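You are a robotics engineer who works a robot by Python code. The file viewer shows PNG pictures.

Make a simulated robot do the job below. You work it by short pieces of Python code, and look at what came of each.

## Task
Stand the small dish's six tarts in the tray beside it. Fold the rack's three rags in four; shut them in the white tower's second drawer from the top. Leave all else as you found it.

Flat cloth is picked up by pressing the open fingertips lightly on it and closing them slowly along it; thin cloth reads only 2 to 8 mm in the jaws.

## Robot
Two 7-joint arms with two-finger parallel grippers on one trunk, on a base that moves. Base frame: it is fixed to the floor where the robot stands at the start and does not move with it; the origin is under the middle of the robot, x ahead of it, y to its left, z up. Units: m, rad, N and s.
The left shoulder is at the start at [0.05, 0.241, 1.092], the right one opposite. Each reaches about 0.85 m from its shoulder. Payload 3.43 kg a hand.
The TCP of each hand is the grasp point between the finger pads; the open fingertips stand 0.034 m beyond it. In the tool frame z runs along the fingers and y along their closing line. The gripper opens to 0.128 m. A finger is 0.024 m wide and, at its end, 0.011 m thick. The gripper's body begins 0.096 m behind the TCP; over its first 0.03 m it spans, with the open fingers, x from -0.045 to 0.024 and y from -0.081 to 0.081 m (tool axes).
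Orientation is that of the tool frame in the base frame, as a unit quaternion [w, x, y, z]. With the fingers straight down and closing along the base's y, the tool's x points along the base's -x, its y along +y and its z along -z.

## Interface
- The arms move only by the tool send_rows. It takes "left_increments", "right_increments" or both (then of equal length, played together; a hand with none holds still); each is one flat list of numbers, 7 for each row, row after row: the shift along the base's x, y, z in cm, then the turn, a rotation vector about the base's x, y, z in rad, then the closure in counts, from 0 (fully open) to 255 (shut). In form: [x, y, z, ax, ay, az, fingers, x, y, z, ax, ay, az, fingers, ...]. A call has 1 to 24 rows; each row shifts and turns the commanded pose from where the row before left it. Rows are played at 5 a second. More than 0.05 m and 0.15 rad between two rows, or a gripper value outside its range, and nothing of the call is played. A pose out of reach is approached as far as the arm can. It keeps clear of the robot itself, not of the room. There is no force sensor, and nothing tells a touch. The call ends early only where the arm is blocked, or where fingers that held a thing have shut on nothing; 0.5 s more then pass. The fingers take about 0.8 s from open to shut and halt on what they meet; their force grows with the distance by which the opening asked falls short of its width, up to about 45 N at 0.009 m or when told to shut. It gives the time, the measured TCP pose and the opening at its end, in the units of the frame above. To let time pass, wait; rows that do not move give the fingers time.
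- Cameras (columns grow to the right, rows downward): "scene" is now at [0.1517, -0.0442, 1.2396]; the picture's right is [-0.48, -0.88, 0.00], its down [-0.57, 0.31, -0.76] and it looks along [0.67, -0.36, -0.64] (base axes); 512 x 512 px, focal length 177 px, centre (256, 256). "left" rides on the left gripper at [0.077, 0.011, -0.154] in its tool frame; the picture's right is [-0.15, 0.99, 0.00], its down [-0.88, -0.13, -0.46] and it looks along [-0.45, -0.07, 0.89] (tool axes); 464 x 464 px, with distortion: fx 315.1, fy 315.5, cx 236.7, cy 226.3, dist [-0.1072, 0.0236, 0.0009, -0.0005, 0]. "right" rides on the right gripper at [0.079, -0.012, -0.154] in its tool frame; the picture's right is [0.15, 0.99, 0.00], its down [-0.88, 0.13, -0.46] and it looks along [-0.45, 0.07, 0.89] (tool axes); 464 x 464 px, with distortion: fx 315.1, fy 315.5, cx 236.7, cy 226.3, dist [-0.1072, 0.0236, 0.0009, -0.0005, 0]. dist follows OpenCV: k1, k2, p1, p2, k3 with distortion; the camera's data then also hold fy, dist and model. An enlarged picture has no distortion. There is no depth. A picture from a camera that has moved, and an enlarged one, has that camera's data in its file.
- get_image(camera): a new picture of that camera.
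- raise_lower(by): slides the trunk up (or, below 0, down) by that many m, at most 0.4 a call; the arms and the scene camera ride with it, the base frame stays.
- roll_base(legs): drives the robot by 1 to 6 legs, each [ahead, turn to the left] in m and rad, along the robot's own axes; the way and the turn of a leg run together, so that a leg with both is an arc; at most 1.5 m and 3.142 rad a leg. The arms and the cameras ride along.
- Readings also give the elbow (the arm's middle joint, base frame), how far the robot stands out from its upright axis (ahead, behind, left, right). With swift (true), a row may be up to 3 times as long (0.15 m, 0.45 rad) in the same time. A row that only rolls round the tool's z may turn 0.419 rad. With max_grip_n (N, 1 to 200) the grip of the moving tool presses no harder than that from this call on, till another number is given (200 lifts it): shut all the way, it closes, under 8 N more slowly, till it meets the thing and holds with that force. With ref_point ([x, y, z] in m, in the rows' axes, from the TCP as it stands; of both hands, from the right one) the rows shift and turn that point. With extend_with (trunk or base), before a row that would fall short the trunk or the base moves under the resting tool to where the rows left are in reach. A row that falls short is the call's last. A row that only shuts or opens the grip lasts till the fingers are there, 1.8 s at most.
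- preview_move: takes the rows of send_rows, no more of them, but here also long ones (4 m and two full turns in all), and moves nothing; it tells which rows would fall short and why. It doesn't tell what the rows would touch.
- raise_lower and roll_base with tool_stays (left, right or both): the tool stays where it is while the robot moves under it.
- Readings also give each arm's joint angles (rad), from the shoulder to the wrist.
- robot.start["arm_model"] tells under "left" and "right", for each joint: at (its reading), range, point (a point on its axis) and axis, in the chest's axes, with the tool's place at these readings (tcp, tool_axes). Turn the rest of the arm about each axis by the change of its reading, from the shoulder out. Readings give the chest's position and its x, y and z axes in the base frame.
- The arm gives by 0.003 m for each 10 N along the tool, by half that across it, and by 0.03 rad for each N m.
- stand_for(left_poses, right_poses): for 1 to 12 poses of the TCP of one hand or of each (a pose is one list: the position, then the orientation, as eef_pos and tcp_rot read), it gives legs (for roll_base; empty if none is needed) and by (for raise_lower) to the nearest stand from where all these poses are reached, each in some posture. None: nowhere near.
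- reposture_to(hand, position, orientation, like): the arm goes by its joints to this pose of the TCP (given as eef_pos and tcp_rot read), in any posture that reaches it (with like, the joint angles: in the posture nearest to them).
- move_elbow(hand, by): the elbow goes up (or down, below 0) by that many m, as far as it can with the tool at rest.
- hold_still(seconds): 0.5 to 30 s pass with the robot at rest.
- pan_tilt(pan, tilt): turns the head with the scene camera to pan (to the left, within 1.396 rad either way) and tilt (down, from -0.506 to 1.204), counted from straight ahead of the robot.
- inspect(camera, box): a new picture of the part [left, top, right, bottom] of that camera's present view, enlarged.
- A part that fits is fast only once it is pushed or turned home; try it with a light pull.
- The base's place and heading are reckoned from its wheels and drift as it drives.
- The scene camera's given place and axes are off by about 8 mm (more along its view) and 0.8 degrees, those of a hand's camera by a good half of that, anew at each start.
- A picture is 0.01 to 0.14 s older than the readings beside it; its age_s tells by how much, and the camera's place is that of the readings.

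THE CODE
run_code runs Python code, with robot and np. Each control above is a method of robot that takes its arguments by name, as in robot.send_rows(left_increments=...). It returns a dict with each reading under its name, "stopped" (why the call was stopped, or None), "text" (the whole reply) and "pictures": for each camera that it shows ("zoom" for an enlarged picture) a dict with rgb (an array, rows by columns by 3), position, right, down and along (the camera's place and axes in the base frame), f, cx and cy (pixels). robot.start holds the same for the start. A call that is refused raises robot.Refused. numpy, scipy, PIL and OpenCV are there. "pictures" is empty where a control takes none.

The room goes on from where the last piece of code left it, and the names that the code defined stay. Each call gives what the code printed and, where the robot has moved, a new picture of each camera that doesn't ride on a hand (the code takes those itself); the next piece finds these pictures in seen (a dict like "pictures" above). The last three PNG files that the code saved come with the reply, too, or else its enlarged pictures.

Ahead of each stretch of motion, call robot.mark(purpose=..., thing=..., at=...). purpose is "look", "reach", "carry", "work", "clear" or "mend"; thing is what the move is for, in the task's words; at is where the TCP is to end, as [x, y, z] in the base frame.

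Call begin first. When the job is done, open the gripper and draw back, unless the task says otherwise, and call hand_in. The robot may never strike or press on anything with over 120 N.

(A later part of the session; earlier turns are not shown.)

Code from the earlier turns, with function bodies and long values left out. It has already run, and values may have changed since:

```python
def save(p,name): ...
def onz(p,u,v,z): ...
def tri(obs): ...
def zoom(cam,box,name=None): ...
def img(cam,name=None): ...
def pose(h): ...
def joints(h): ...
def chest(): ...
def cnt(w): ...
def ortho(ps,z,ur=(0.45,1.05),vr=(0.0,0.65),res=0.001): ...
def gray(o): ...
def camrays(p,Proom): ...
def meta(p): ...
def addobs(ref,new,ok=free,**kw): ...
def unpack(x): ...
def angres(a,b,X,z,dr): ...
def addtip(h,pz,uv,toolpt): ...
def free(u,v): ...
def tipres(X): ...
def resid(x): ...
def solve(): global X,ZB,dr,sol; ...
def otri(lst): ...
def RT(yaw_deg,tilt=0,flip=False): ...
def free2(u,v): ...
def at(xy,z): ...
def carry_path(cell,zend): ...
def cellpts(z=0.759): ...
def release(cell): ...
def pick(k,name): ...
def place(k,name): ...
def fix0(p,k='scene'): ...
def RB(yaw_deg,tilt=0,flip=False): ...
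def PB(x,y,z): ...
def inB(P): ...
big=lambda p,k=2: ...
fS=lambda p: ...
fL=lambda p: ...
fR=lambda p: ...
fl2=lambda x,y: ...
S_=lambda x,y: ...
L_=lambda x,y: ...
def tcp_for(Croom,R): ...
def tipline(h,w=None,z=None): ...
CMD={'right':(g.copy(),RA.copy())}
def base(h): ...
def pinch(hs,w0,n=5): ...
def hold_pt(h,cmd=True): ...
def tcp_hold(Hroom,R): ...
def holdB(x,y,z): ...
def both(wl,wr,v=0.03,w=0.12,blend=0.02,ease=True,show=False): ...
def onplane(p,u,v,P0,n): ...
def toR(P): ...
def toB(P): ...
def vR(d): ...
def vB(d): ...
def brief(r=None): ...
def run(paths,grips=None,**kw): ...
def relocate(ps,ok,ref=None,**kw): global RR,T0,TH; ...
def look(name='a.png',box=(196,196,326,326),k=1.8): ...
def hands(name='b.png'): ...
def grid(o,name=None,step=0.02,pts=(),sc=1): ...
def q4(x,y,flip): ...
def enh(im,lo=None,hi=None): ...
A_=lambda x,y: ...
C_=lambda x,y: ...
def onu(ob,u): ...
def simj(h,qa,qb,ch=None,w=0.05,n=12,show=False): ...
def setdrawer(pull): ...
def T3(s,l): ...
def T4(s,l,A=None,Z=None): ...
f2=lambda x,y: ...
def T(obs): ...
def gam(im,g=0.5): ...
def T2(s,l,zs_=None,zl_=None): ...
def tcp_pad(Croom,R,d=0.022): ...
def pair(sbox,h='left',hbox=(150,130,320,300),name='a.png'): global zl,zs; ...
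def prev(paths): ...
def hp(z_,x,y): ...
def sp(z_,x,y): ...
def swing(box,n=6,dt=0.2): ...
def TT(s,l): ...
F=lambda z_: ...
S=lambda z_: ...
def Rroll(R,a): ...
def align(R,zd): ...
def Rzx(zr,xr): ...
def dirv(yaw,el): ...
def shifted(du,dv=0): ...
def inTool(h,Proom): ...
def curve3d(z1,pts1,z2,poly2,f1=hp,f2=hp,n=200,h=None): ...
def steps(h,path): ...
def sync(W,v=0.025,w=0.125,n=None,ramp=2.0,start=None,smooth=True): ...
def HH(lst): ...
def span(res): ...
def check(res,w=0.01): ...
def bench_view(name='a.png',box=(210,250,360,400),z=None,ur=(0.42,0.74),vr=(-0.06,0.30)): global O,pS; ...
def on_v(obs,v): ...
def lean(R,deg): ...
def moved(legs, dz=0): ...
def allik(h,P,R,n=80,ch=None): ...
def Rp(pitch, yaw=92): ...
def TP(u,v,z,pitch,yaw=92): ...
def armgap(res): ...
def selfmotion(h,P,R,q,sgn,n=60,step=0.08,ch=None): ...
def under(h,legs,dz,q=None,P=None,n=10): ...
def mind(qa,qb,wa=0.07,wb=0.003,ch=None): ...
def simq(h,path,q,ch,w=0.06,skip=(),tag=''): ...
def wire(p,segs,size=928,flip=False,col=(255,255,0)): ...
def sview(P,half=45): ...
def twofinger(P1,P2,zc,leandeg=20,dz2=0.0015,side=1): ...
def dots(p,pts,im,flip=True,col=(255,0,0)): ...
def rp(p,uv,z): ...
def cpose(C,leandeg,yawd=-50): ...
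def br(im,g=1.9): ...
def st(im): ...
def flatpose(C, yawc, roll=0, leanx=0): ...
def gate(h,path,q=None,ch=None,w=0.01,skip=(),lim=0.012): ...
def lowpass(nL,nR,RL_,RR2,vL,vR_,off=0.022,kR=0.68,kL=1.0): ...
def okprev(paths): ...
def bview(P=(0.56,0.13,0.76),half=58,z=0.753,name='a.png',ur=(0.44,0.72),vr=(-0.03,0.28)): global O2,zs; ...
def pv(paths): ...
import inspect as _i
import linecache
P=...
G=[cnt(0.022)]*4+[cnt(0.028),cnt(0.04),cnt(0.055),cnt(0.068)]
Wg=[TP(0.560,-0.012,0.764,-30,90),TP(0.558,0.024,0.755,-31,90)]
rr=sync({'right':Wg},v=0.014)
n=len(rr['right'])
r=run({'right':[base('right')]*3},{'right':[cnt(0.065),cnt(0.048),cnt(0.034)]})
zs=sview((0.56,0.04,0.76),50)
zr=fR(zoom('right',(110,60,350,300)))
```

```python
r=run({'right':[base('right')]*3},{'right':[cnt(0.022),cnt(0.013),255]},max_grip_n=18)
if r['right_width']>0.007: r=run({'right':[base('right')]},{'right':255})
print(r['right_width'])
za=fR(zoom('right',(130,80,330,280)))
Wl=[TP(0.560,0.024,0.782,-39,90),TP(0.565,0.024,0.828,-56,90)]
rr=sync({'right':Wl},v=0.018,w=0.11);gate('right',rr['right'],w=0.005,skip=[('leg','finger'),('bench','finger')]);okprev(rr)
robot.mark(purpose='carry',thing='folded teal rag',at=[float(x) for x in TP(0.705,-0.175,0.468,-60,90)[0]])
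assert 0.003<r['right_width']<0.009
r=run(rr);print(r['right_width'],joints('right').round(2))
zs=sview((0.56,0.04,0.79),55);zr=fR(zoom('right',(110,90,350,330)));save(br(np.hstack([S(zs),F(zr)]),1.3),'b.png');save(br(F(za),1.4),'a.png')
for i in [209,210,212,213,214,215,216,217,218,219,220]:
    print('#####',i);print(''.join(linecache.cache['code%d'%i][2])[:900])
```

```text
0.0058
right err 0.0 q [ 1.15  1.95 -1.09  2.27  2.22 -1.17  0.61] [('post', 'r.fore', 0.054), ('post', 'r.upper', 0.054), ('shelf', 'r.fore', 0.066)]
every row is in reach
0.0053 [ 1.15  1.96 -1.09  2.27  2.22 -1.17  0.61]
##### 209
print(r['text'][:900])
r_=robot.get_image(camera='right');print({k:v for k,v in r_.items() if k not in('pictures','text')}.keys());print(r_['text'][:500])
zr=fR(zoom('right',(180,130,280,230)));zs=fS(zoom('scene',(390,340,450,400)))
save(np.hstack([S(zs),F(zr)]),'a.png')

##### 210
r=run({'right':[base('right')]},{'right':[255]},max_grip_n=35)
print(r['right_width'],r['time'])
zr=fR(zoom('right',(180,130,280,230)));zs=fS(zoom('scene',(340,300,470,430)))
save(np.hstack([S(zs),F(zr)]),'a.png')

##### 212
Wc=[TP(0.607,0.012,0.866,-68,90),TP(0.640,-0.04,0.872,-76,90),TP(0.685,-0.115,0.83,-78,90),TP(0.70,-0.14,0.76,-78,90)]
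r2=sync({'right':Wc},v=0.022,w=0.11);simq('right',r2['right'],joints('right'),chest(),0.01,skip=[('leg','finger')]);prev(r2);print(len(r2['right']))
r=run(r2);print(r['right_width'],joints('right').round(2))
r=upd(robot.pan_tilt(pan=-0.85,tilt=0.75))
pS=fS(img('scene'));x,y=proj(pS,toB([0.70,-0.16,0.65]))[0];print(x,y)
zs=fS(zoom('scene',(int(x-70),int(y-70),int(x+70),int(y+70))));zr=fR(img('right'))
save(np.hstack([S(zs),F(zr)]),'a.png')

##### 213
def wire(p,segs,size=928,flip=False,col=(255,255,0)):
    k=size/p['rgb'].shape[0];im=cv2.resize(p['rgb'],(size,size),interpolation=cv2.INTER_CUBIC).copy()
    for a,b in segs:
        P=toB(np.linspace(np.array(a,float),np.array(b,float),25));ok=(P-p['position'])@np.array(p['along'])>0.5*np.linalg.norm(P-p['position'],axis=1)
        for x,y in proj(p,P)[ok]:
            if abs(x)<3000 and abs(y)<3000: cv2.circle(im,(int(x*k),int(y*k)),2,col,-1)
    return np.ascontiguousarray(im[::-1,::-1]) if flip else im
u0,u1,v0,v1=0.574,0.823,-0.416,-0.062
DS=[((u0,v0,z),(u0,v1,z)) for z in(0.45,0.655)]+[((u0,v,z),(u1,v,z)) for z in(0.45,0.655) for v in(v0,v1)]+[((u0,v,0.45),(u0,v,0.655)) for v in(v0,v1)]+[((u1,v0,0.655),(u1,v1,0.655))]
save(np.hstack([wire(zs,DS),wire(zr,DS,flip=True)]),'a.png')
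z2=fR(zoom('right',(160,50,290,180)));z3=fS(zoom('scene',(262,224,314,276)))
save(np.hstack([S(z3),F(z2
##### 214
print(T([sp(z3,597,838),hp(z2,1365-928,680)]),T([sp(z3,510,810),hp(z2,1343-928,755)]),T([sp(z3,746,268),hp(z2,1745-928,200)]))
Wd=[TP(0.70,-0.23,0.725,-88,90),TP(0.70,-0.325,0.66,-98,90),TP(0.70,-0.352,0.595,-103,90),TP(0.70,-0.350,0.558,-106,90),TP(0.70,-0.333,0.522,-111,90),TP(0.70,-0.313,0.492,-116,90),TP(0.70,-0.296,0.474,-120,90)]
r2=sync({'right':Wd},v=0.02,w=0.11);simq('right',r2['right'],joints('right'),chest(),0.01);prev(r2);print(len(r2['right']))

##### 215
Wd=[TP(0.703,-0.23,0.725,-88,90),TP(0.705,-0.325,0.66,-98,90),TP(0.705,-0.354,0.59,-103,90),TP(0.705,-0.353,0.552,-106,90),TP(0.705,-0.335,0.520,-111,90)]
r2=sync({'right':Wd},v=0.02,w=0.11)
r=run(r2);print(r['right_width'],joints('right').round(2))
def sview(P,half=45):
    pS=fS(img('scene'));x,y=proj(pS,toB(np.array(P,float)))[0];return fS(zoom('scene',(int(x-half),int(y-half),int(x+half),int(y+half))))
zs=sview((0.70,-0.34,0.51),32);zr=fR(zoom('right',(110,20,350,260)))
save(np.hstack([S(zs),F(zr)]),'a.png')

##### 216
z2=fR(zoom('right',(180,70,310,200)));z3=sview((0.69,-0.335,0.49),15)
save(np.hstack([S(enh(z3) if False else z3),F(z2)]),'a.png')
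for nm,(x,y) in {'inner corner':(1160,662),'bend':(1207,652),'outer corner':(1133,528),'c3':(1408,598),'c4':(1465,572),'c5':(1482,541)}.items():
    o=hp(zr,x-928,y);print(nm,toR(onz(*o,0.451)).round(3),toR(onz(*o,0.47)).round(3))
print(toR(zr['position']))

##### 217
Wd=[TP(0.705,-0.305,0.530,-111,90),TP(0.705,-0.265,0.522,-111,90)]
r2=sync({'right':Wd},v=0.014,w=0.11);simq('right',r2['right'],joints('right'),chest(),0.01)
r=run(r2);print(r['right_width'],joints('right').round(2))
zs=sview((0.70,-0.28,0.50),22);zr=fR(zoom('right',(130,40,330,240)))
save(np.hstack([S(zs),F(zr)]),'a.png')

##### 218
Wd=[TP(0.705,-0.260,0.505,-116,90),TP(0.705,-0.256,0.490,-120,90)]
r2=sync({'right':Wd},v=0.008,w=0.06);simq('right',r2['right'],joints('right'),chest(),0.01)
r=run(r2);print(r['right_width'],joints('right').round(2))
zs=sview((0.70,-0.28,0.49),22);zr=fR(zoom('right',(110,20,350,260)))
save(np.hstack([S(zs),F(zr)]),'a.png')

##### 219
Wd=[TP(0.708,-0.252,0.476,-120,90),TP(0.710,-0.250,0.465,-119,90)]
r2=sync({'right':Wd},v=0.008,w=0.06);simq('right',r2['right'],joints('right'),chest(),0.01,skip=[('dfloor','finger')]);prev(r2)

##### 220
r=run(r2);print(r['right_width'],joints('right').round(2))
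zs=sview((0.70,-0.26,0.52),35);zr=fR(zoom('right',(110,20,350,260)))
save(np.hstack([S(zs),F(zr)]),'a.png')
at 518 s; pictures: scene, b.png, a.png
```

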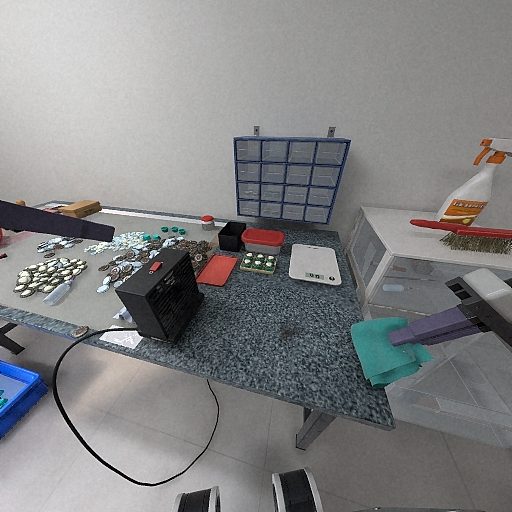

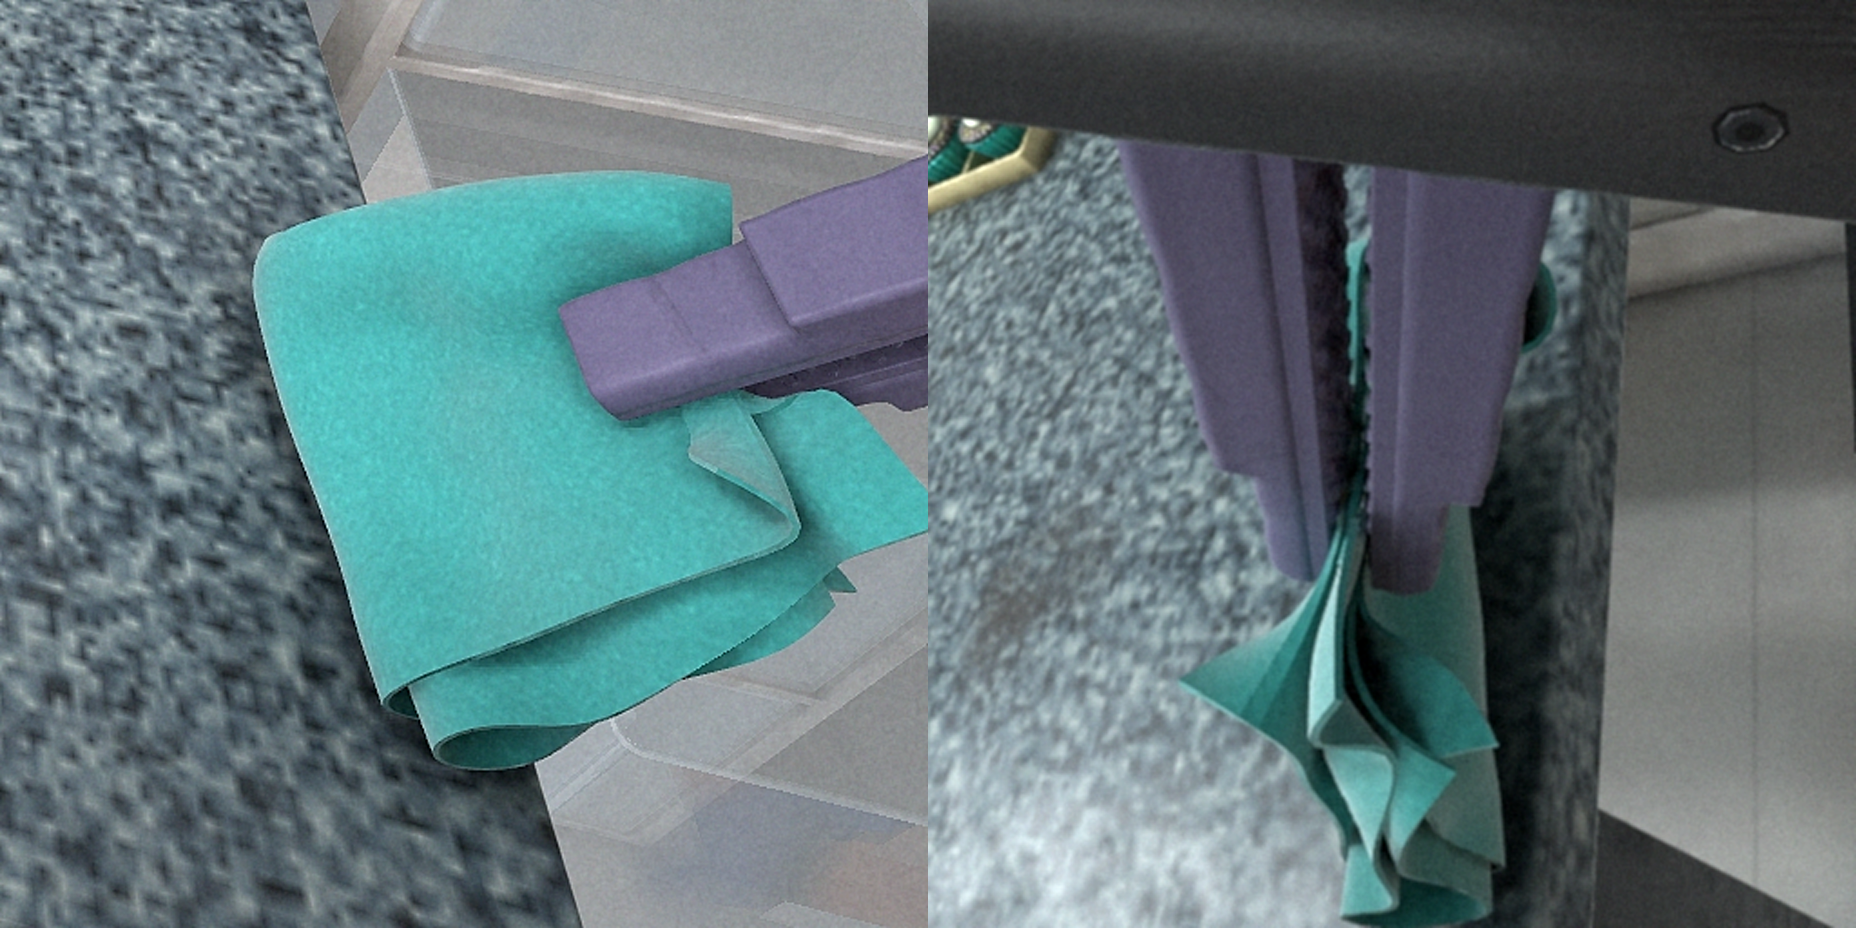

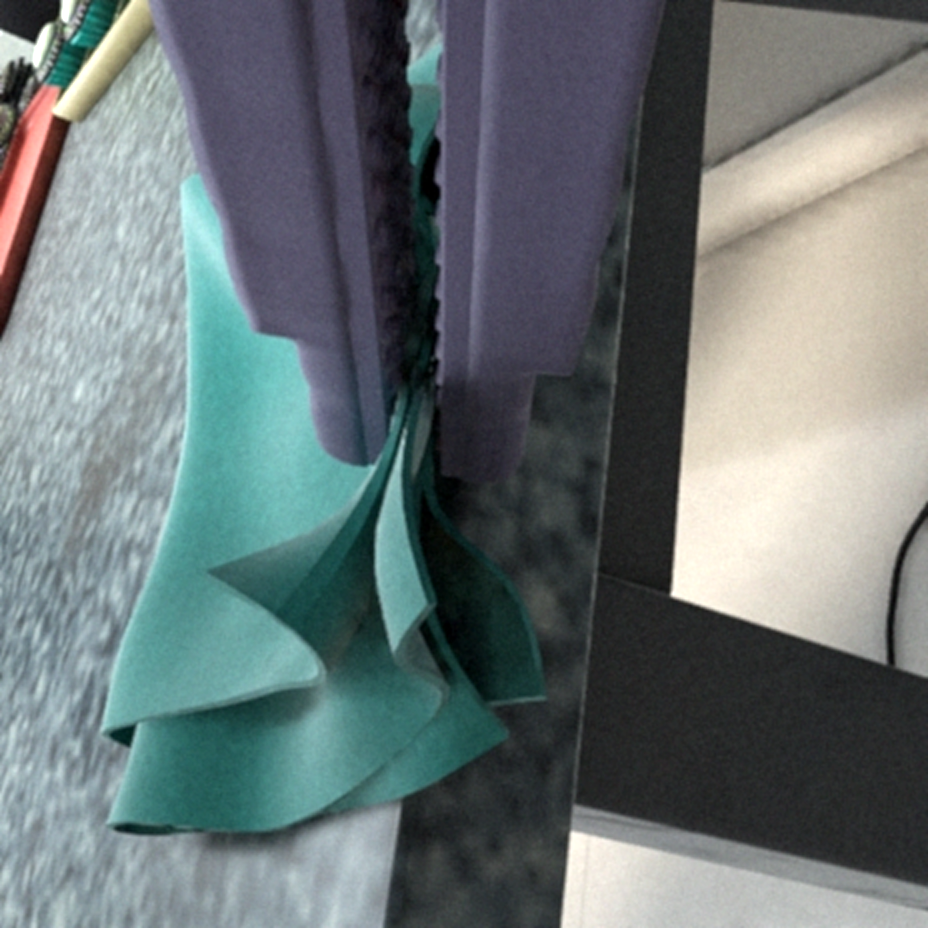

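```python
Wc=[TP(0.578,0.012,0.864,-68,90),TP(0.622,-0.04,0.868,-77,90),TP(0.68,-0.13,0.825,-83,90),TP(0.702,-0.23,0.745,-91,90),TP(0.705,-0.315,0.66,-101,90),TP(0.705,-0.338,0.595,-108,90),TP(0.705,-0.338,0.556,-114,90)]
Wd=[TP(0.705,-0.330,0.525,-120,90),TP(0.705,-0.320,0.492,-126,90),TP(0.705,-0.312,0.468,-130,90)]
rr=sync({'right':Wc},v=0.026,w=0.11);q=gate('right',rr['right'],w=0.006,skip=[('leg','finger'),('bench','finger')]);okprev(rr);print(len(rr['right']))
r3=sync({'right':Wd},start={'right':Wc[-1]},v=0.012);simq('right',r3['right'],q,chest(),0.03,skip=[('dfloor','finger')])
r=run(rr);print(r['right_width'],joints('right').round(2))
zs=sview((0.70,-0.34,0.51),35);zr=fR(zoom('right',(110,60,350,300)))
save(br(np.hstack([S(zs),F(zr)]),1.3),'a.png')
prev(sync({'right':Wd},v=0.012))
```

```text
right err 0.0 q [ 0.66  1.42 -1.21  1.33  1.14 -1.16  0.46] [('tophandle', 'r.wrist', 0.04), ('tophandle', 'r.body', 0.047), ('tophandle', 'r.fore', 0.047)]
every row is in reach
24
 right err 0.0 q [ 0.63  1.06 -1.33  1.11  0.75 -1.26  0.76] elb [ 0.49 -0.21  0.87] [('dleft', 'r.wrist', 0.023), ('dleft', 'r.fore', 0.03), ('dfront', 'r.cam', 0.031), ('dhandle', 'r.cam', 0.036)]
0.0053 [ 0.68  1.43 -1.23  1.34  1.14 -1.17  0.46]
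every row is in reach
at 524 s; pictures: scene, a.png
```

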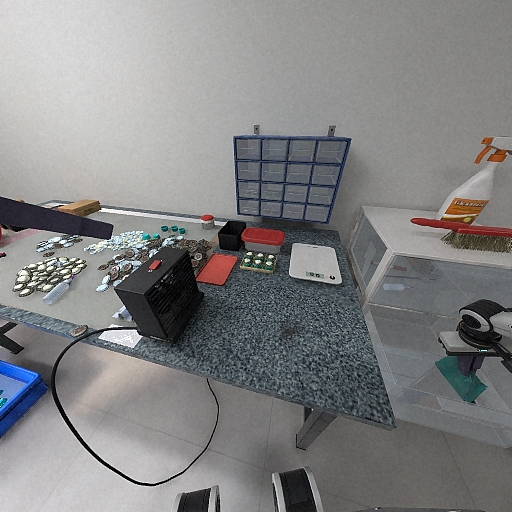

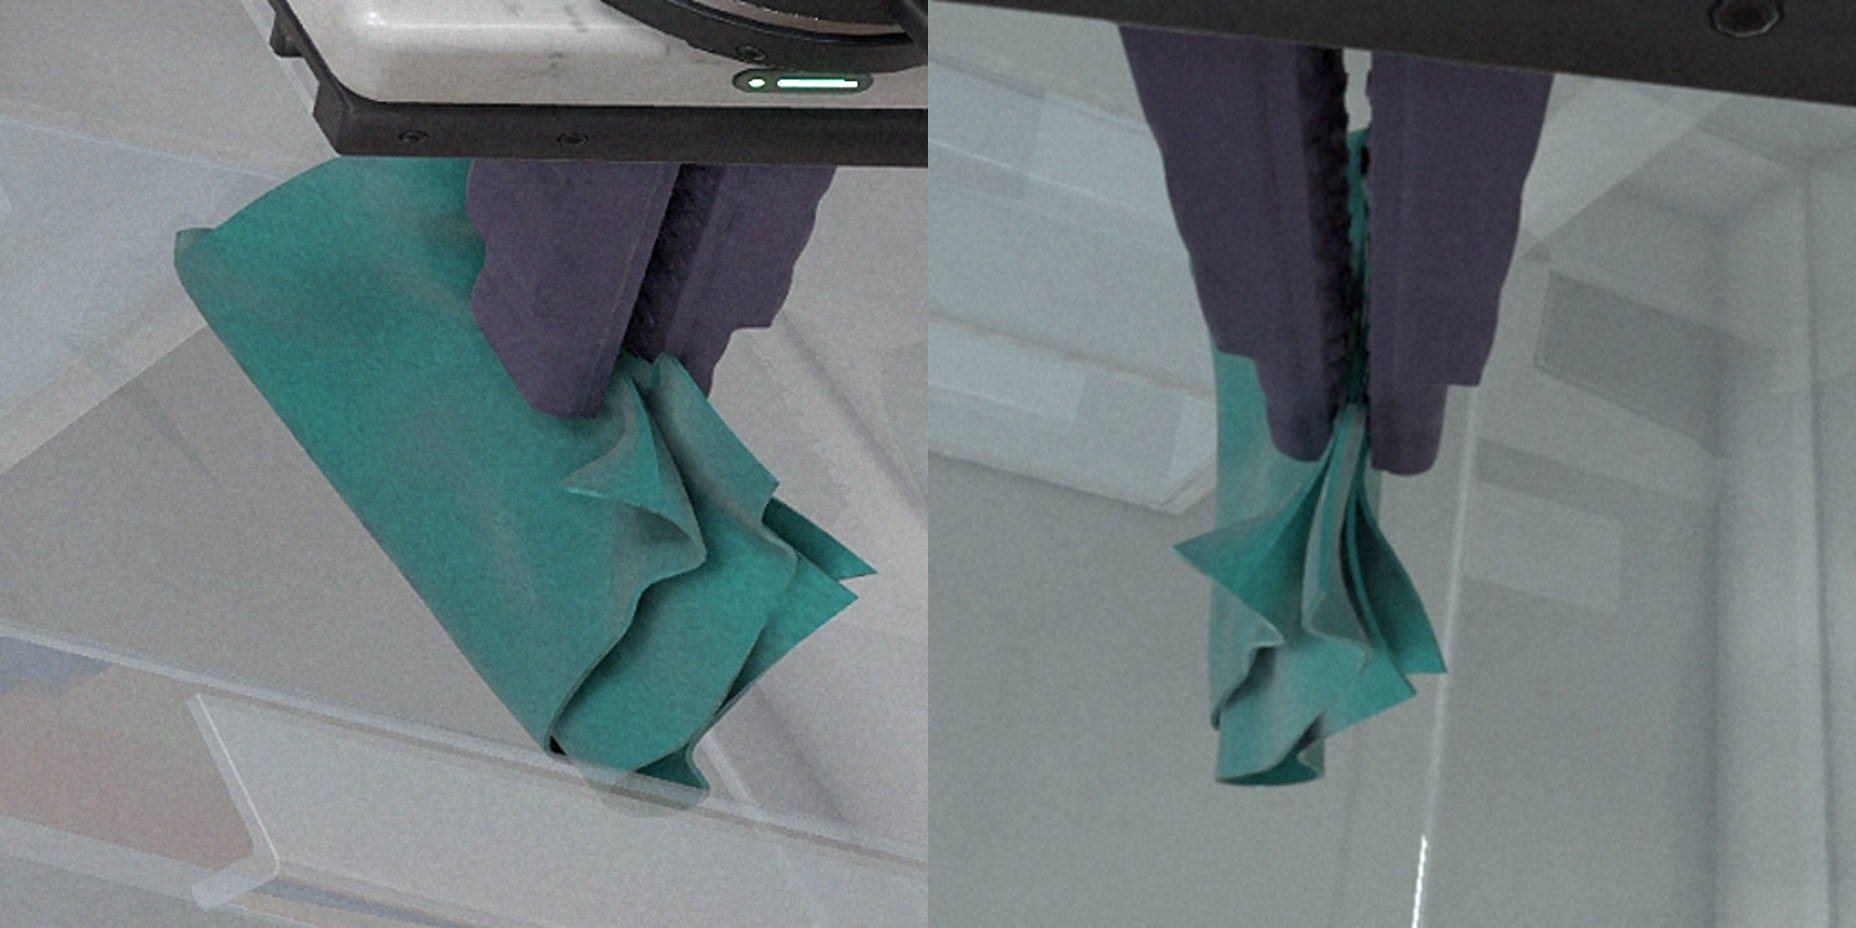

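```python
print(T([sp(zs,552,745),hp(zr,1216-928,722)]),T([sp(zs,708,790),hp(zr,1322-928,773)]),T([sp(zs,876,572),hp(zr,1445-928,671)]))
Wd=[TP(0.705,-0.376,0.556,-114,90),TP(0.705,-0.372,0.536,-116,90),TP(0.705,-0.345,0.512,-121,90),TP(0.705,-0.322,0.489,-126,90)]
rr=sync({'right':Wd},v=0.012,w=0.08);gate('right',rr['right'],w=0.006,skip=[('dfloor','finger')]);okprev(rr)
r=run(rr);print(r['right_width'],joints('right').round(2))
zs=sview((0.70,-0.35,0.48),30);zr=fR(zoom('right',(110,60,350,300)))
save(br(np.hstack([S(zs),F(zr)]),1.3),'a.png')
```

```text
(array([ 0.654, -0.344,  0.484]), array([0.0002, 0.0002])) (array([ 0.648, -0.367,  0.492]), array([0.0004, 0.0004])) (array([ 0.658, -0.349,  0.579]), array([0.0003, 0.0003]))
right err 0.0 q [ 0.65  1.18 -1.32  1.21  0.84 -1.23  0.7 ] [('dright', 'r.finger', 0.025), ('dfront', 'r.cam', 0.031), ('dhandle', 'r.cam', 0.036)]
every row is in reach
0.0053 [ 0.64  1.18 -1.3   1.22  0.83 -1.23  0.71]
at 527 s; pictures: scene, a.png
```

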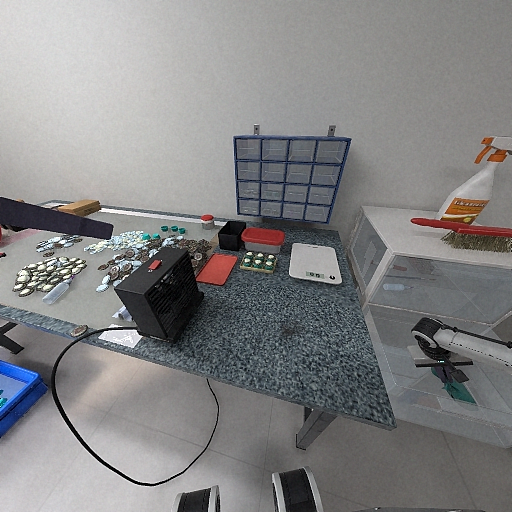

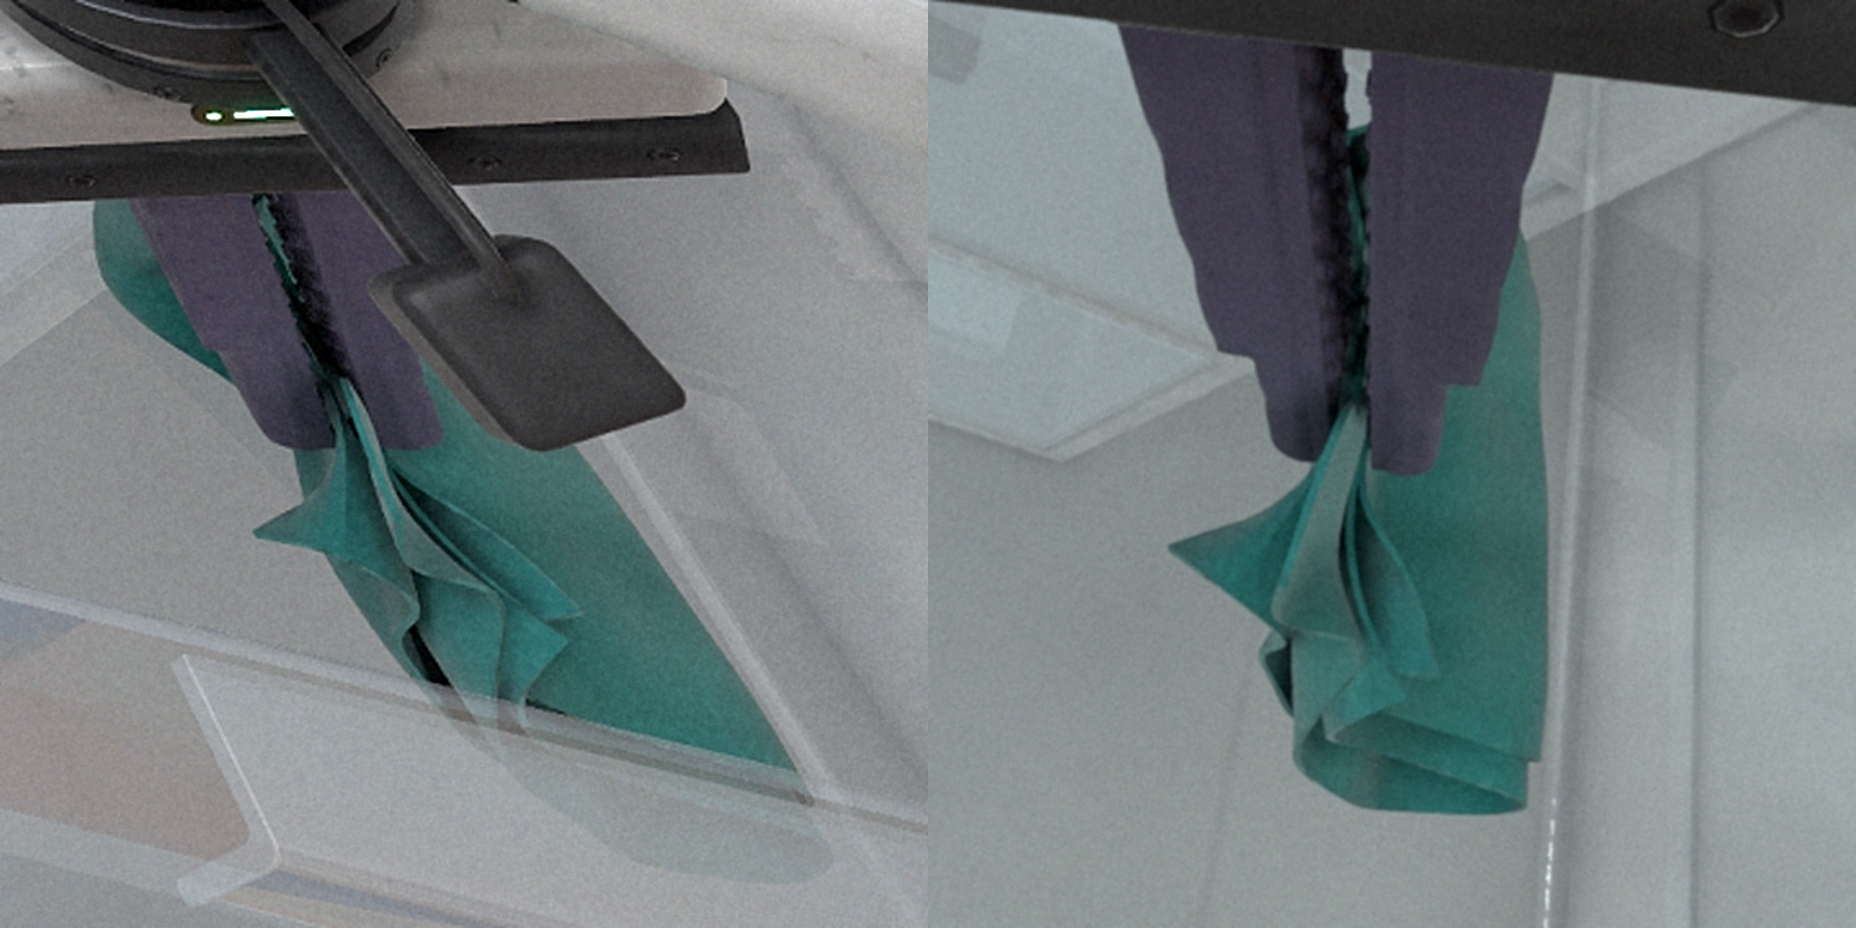

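```python
print(toR(onz(*hp(zr,1527-928,800),0.46)).round(3),toR(onz(*hp(zr,1541-928,757),0.46)).round(3))
Wd=[TP(0.705,-0.310,0.475,-129,90),TP(0.705,-0.303,0.466,-131,90)]
rr=sync({'right':Wd},v=0.009,w=0.06);gate('right',rr['right'],w=0.006,skip=[('dfloor','finger')]);okprev(rr)
r=run(rr);print(r['right_width'],joints('right').round(2))
zs=sview((0.70,-0.34,0.48),30);zr=fR(zoom('right',(90,50,350,310)))
save(br(np.hstack([S(zs),F(zr)]),1.3),'a.png')
```

```text
[ 0.649 -0.397  0.46 ] [ 0.658 -0.4    0.46 ]
right err 0.0 q [ 0.64  1.05 -1.33  1.13  0.73 -1.29  0.79] [('dleft', 'r.wrist', 0.01), ('dleft', 'r.fore', 0.017), ('dfront', 'r.cam', 0.031)]
Traceback (most recent call last):
  File "code303", line 3, in <module>
    rr=sync({'right':Wd},v=0.009,w=0.06);gate('right',rr['right'],w=0.006,skip=[('dfloor','finger')]);okprev(rr)
                                         ~~~~^^^^^^^^^^^^^^^^^^^^^^^^^^^^^^^^^^^^^^^^^^^^^^^^^^^^^^^^
  File "code242", line 6, in gate
    assert ws[0][2]>=lim,'too close'
           ^^^^^^^^^^^^^
AssertionError: too close
at 527 s; pictures: none, as the robot has not moved
```

```python
Wd=[TP(0.705,-0.313,0.476,-126,90),TP(0.705,-0.308,0.467,-126,90)]
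rr=sync({'right':Wd},v=0.009,w=0.06);gate('right',rr['right'],w=0.006,skip=[('dfloor','finger')],lim=0.02);okprev(rr)
r=run(rr);print(r['right_width'],joints('right').round(2))
za=fR(zoom('right',(90,50,350,310)))
robot.mark(purpose='clear',thing='folded teal rag',at=[float(x) for x in TP(0.705,-0.26,0.575,-94,90)[0]])
P=[TP(0.705,-0.308,0.468,-126,90),TP(0.705,-0.307,0.471,-126,90),TP(0.705,-0.304,0.473,-125,90),TP(0.705,-0.294,0.478,-122,90),TP(0.705,-0.279,0.486,-118,90),TP(0.705,-0.264,0.499,-113,90),TP(0.705,-0.256,0.52,-107,90),TP(0.705,-0.255,0.547,-100,90),TP(0.705,-0.26,0.575,-94,90)]
gate('right',P,w=0.026,skip=[('dfloor','finger')],lim=0.02);okprev({'right':P})
r=run({'right':P},{'right':[cnt(0.026)]*len(P)});print(r['right_width'])
zs=sview((0.70,-0.34,0.46),30);zr=fR(img('right'))
O1=ortho([zr],0.458,ur=(0.60,0.82),vr=(-0.44,-0.22),res=0.22/928)
save(br(np.hstack([S(zs),grid(O1)]),1.3),'a.png');save(br(F(za),1.3),'b.png')
```

```text
right err 0.0 q [ 0.63  1.11 -1.3   1.15  0.81 -1.22  0.72] [('dfront', 'r.cam', 0.031), ('dhandle', 'r.cam', 0.036), ('dleft', 'r.wrist', 0.037)]
every row is in reach
0.0053 [ 0.62  1.11 -1.3   1.16  0.8  -1.22  0.73]
right err 0.0 q [ 0.64  1.51 -1.11  1.39  1.53 -1.12  0.26] [('dfront', 'r.cam', 0.031), ('dhandle', 'r.cam', 0.036), ('dleft', 'r.wrist', 0.037)]
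every row is in reach
0.0262
at 531 s; pictures: scene, a.png, b.png
```

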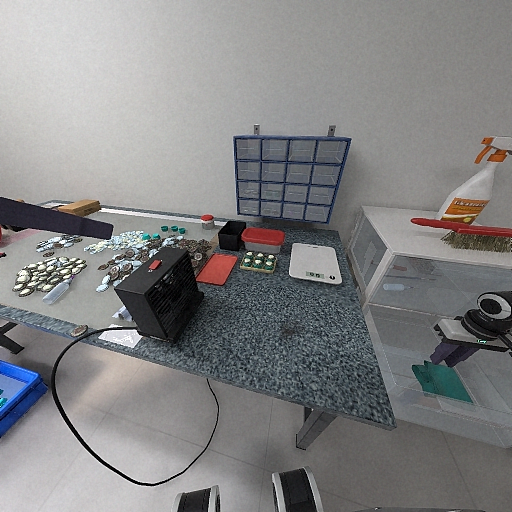

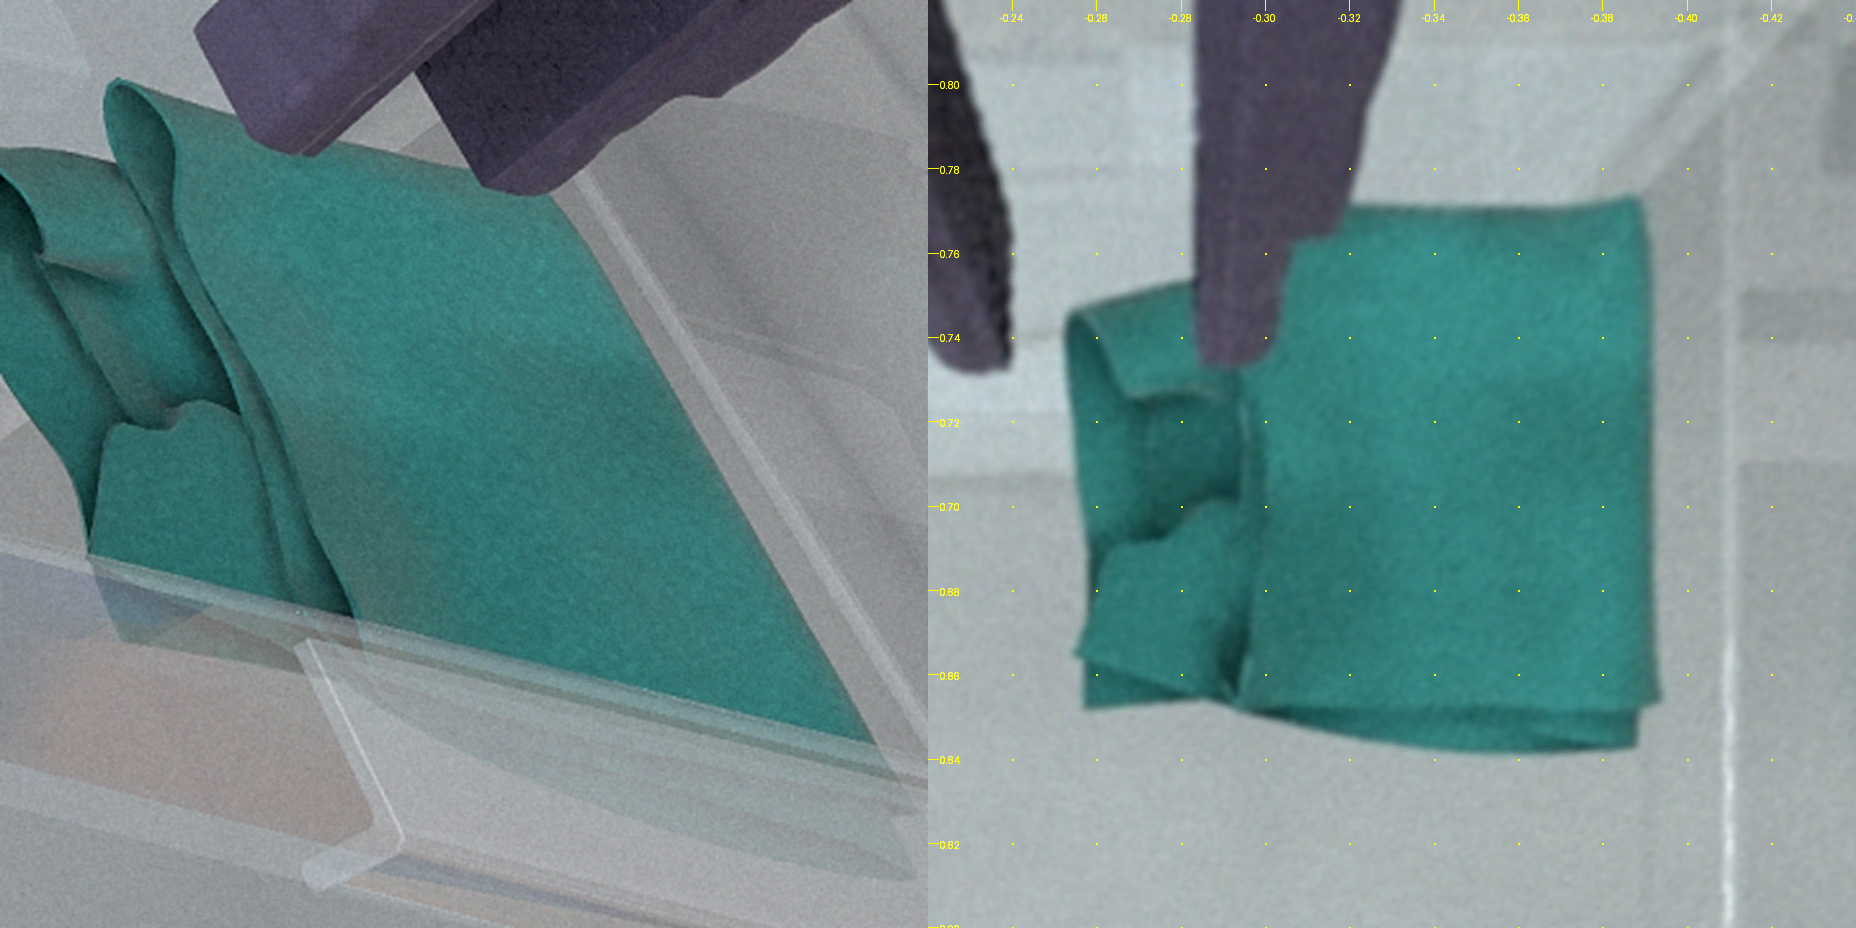

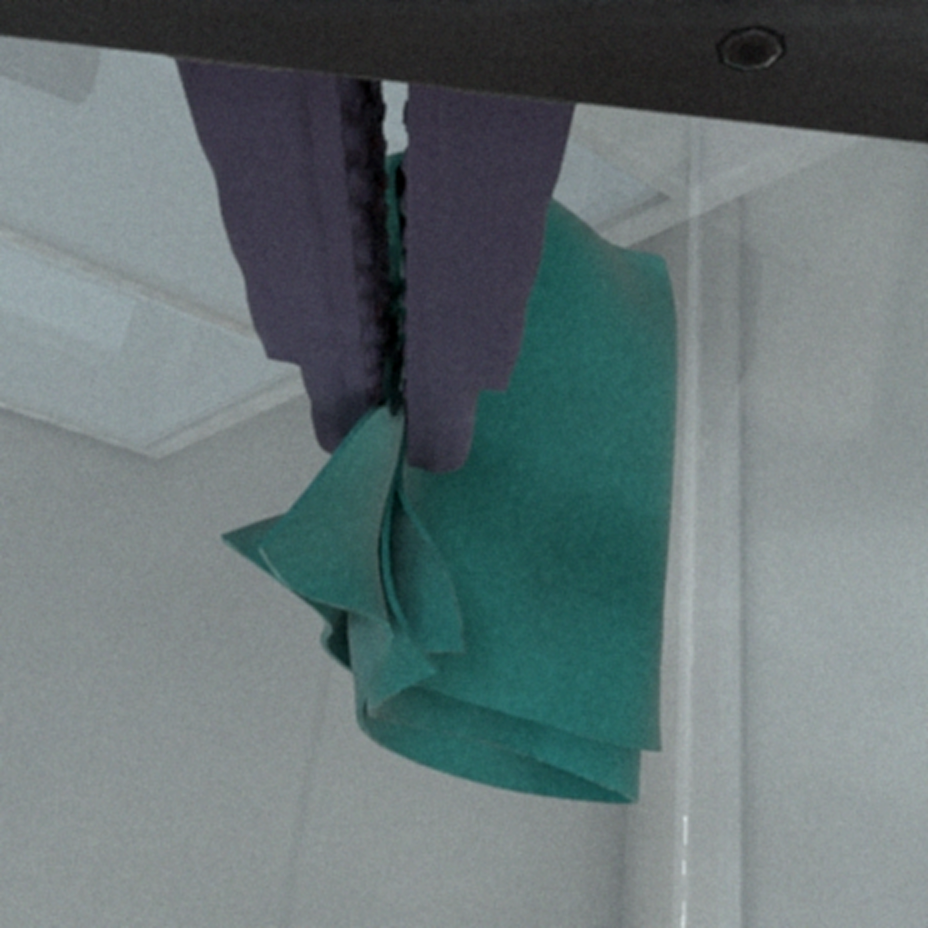

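```python
zs=sview((0.69,-0.31,0.46),35);zr=fR(zoom('right',(130,110,310,290)))
save(br(np.hstack([S(zs),F(zr)]),1.5),'a.png')
```

```text
at 531 s; pictures: a.png
```

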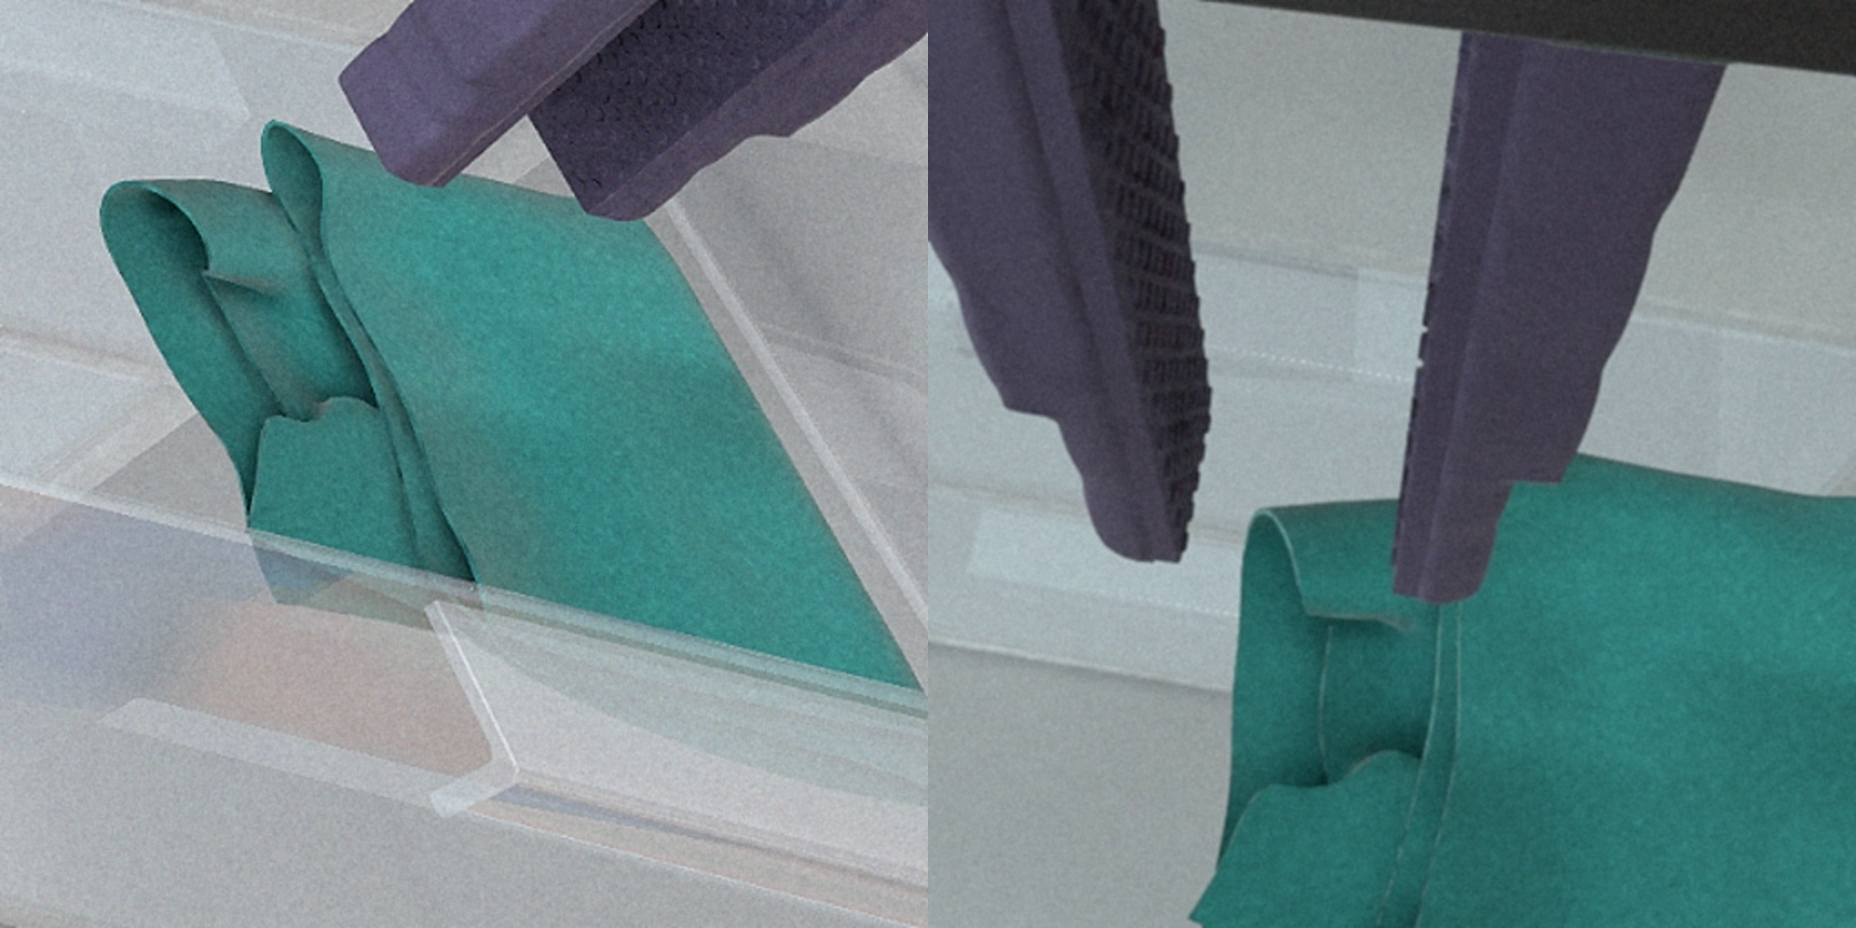

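```python
def curve3(hpts,spts,zr_,zs_):
    sp_=np.array(spts,float);t=np.linspace(0,len(sp_)-1,200);cs=np.c_[np.interp(t,range(len(sp_)),sp_[:,0]),np.interp(t,range(len(sp_)),sp_[:,1])]
    for h in hpts:
        best=min((( float(np.max(tri([sp(zs_,*c),hp(zr_,h[0]-928,h[1])])[1])),i) for i,c in enumerate(cs)))
        print(h,cs[best[1]].round(),T([sp(zs_,*cs[best[1]]),hp(zr_,h[0]-928,h[1])]))
curve3([(1460,620),(1457,720),(1448,800),(1422,920)],[(322,215),(335,275),(365,345),(400,410),(430,480),(455,540),(475,580),(485,610)],zr,zs)
curve3([(1438,620),(1436,700),(1418,800),(1385,915)],[(300,230),(335,305),(365,370),(385,430),(400,490),(415,560),(435,610)],zr,zs)
print('3rd ridge',T([sp(zs,345,397),hp(zr,1398-928,752)]),T([sp(zs,270,418),hp(zr,1268-928,787)]),T([sp(zs,205,273),hp(zr,1305-928,612)]),T([sp(zs,125,182),hp(zr,1270-928,510)]),T([sp(zs,248,528),hp(zr,1190-928,916)]))
```

```text
(1460, 620) [342. 291.] (array([ 0.728, -0.298,  0.465]), array([0.0001, 0.0001]))
(1457, 720) [384. 380.] (array([ 0.708, -0.3  ,  0.462]), array([0., 0.]))
(1448, 800) [417. 449.] (array([ 0.693, -0.3  ,  0.461]), array([0., 0.]))
(1422, 920) [459. 548.] (array([ 0.67 , -0.297,  0.462]), array([0., 0.]))
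(1438, 620) [328. 291.] (array([ 0.726, -0.293,  0.467]), array([0.0001, 0.0001]))
(1436, 700) [361. 362.] (array([ 0.711, -0.295,  0.463]), array([0.0001, 0.0001]))
(1418, 800) [389. 447.] (array([ 0.692, -0.294,  0.46 ]), array([0.0001, 0.0001]))
(1385, 915) [412. 548.] (array([ 0.671, -0.291,  0.455]), array([0., 0.]))
3rd ridge (array([ 0.701, -0.289,  0.461]), array([0.0009, 0.0009])) (array([ 0.69 , -0.265,  0.464]), array([0.0007, 0.0007])) (array([ 0.725, -0.267,  0.462]), array([0.0007, 0.0007])) (array([ 0.746, -0.256,  0.462]), array([0.0009, 0.0009])) (array([ 0.666, -0.254,  0.454]), array([0.001, 0.001]))
at 531 s; pictures: none, as the robot has not moved
```

```python
def stop_pose(w,vo=-0.250,u=0.713,hin=0.004,zf=0.451,press=0.001,up=0):
    d=np.arcsin(hin/(w+0.008));return TP(u,vo-w/2,zf+(w/2+0.008)*np.sin(d)-press+up,-90-np.degrees(d),90)
W=[stop_pose(0.08,up=0.05),stop_pose(0.08,up=0.012),stop_pose(0.08)]
rr=sync({'right':W},v=0.02,ramp=3);gate('right',rr['right'],w=0.08,skip=[('dfloor','finger')],lim=0.02);okprev(rr)
robot.mark(purpose='mend',thing='teal rag: draw the upper half level with the lower',at=[float(x) for x in stop_pose(0.04)[0]])
r=run(rr,{'right':cnt(0.08)});print(r['right_width'],(vR(pose('right')[0]-CMD['right'][0])*1000).round(2))
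zs=sview((0.69,-0.31,0.46),35);zr=fR(zoom('right',(70,30,390,350)));O1=ortho([zr],0.455,ur=(0.60,0.80),vr=(-0.42,-0.22),res=0.2/928)
save(br(np.hstack([S(zs),grid(O1)]),1.4),'a.png')
```

```text
right err 0.0 q [ 0.54  1.2  -1.14  0.89  1.62 -0.94 -0.03] [('tophandle', 'r.wrist', 0.037), ('dfront', 'r.cam', 0.039), ('dhandle', 'r.cam', 0.044)]
every row is in reach
0.0801 [-0.8   0.05 -0.15]
at 533 s; pictures: scene, a.png
```

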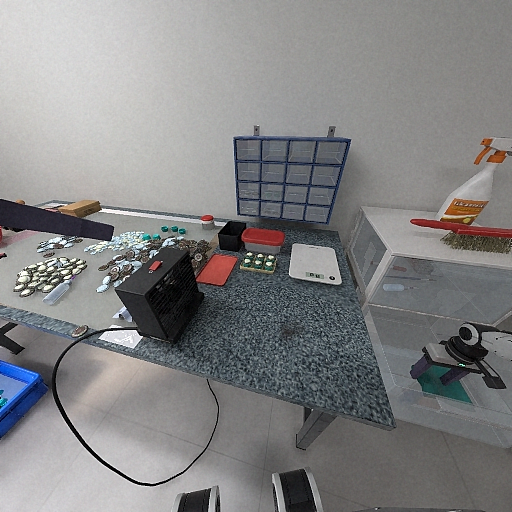

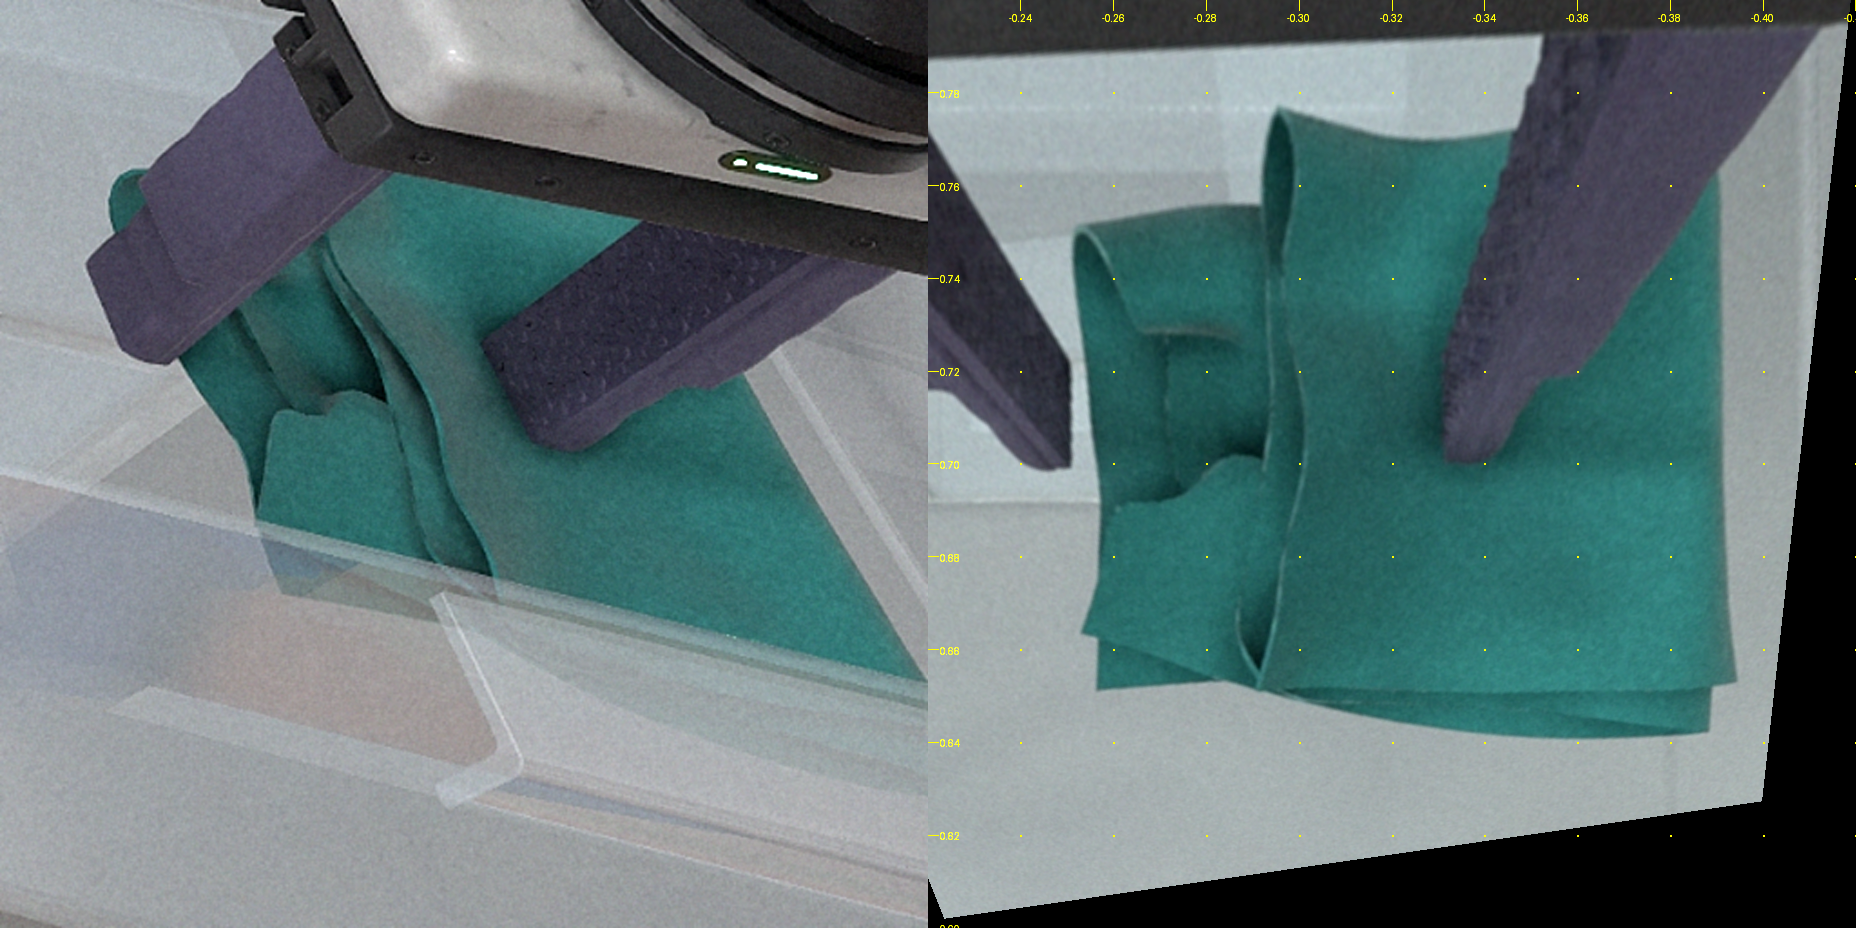

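```python
ws=[0.080,0.075,0.069,0.063]
P=[stop_pose(w,vo=-0.2525,press=0.002) for w in ws]
r=run({'right':P},{'right':[cnt(0.075),cnt(0.069),cnt(0.063),cnt(0.063)]});print(r['right_width'],(vR(pose('right')[0]-CMD['right'][0])*1000).round(2))
def dview():
    global zs,zr
    zs=sview((0.69,-0.31,0.46),35);zr=fR(zoom('right',(70,30,390,350)));O1=ortho([zr],0.455,ur=(0.60,0.80),vr=(-0.42,-0.22),res=0.2/928)
    save(br(np.hstack([S(zs),grid(O1)]),1.4),'a.png')
dview()
```

```text
0.0609 [-0.7   0.79 -0.07]
at 534 s; pictures: scene, a.png
```

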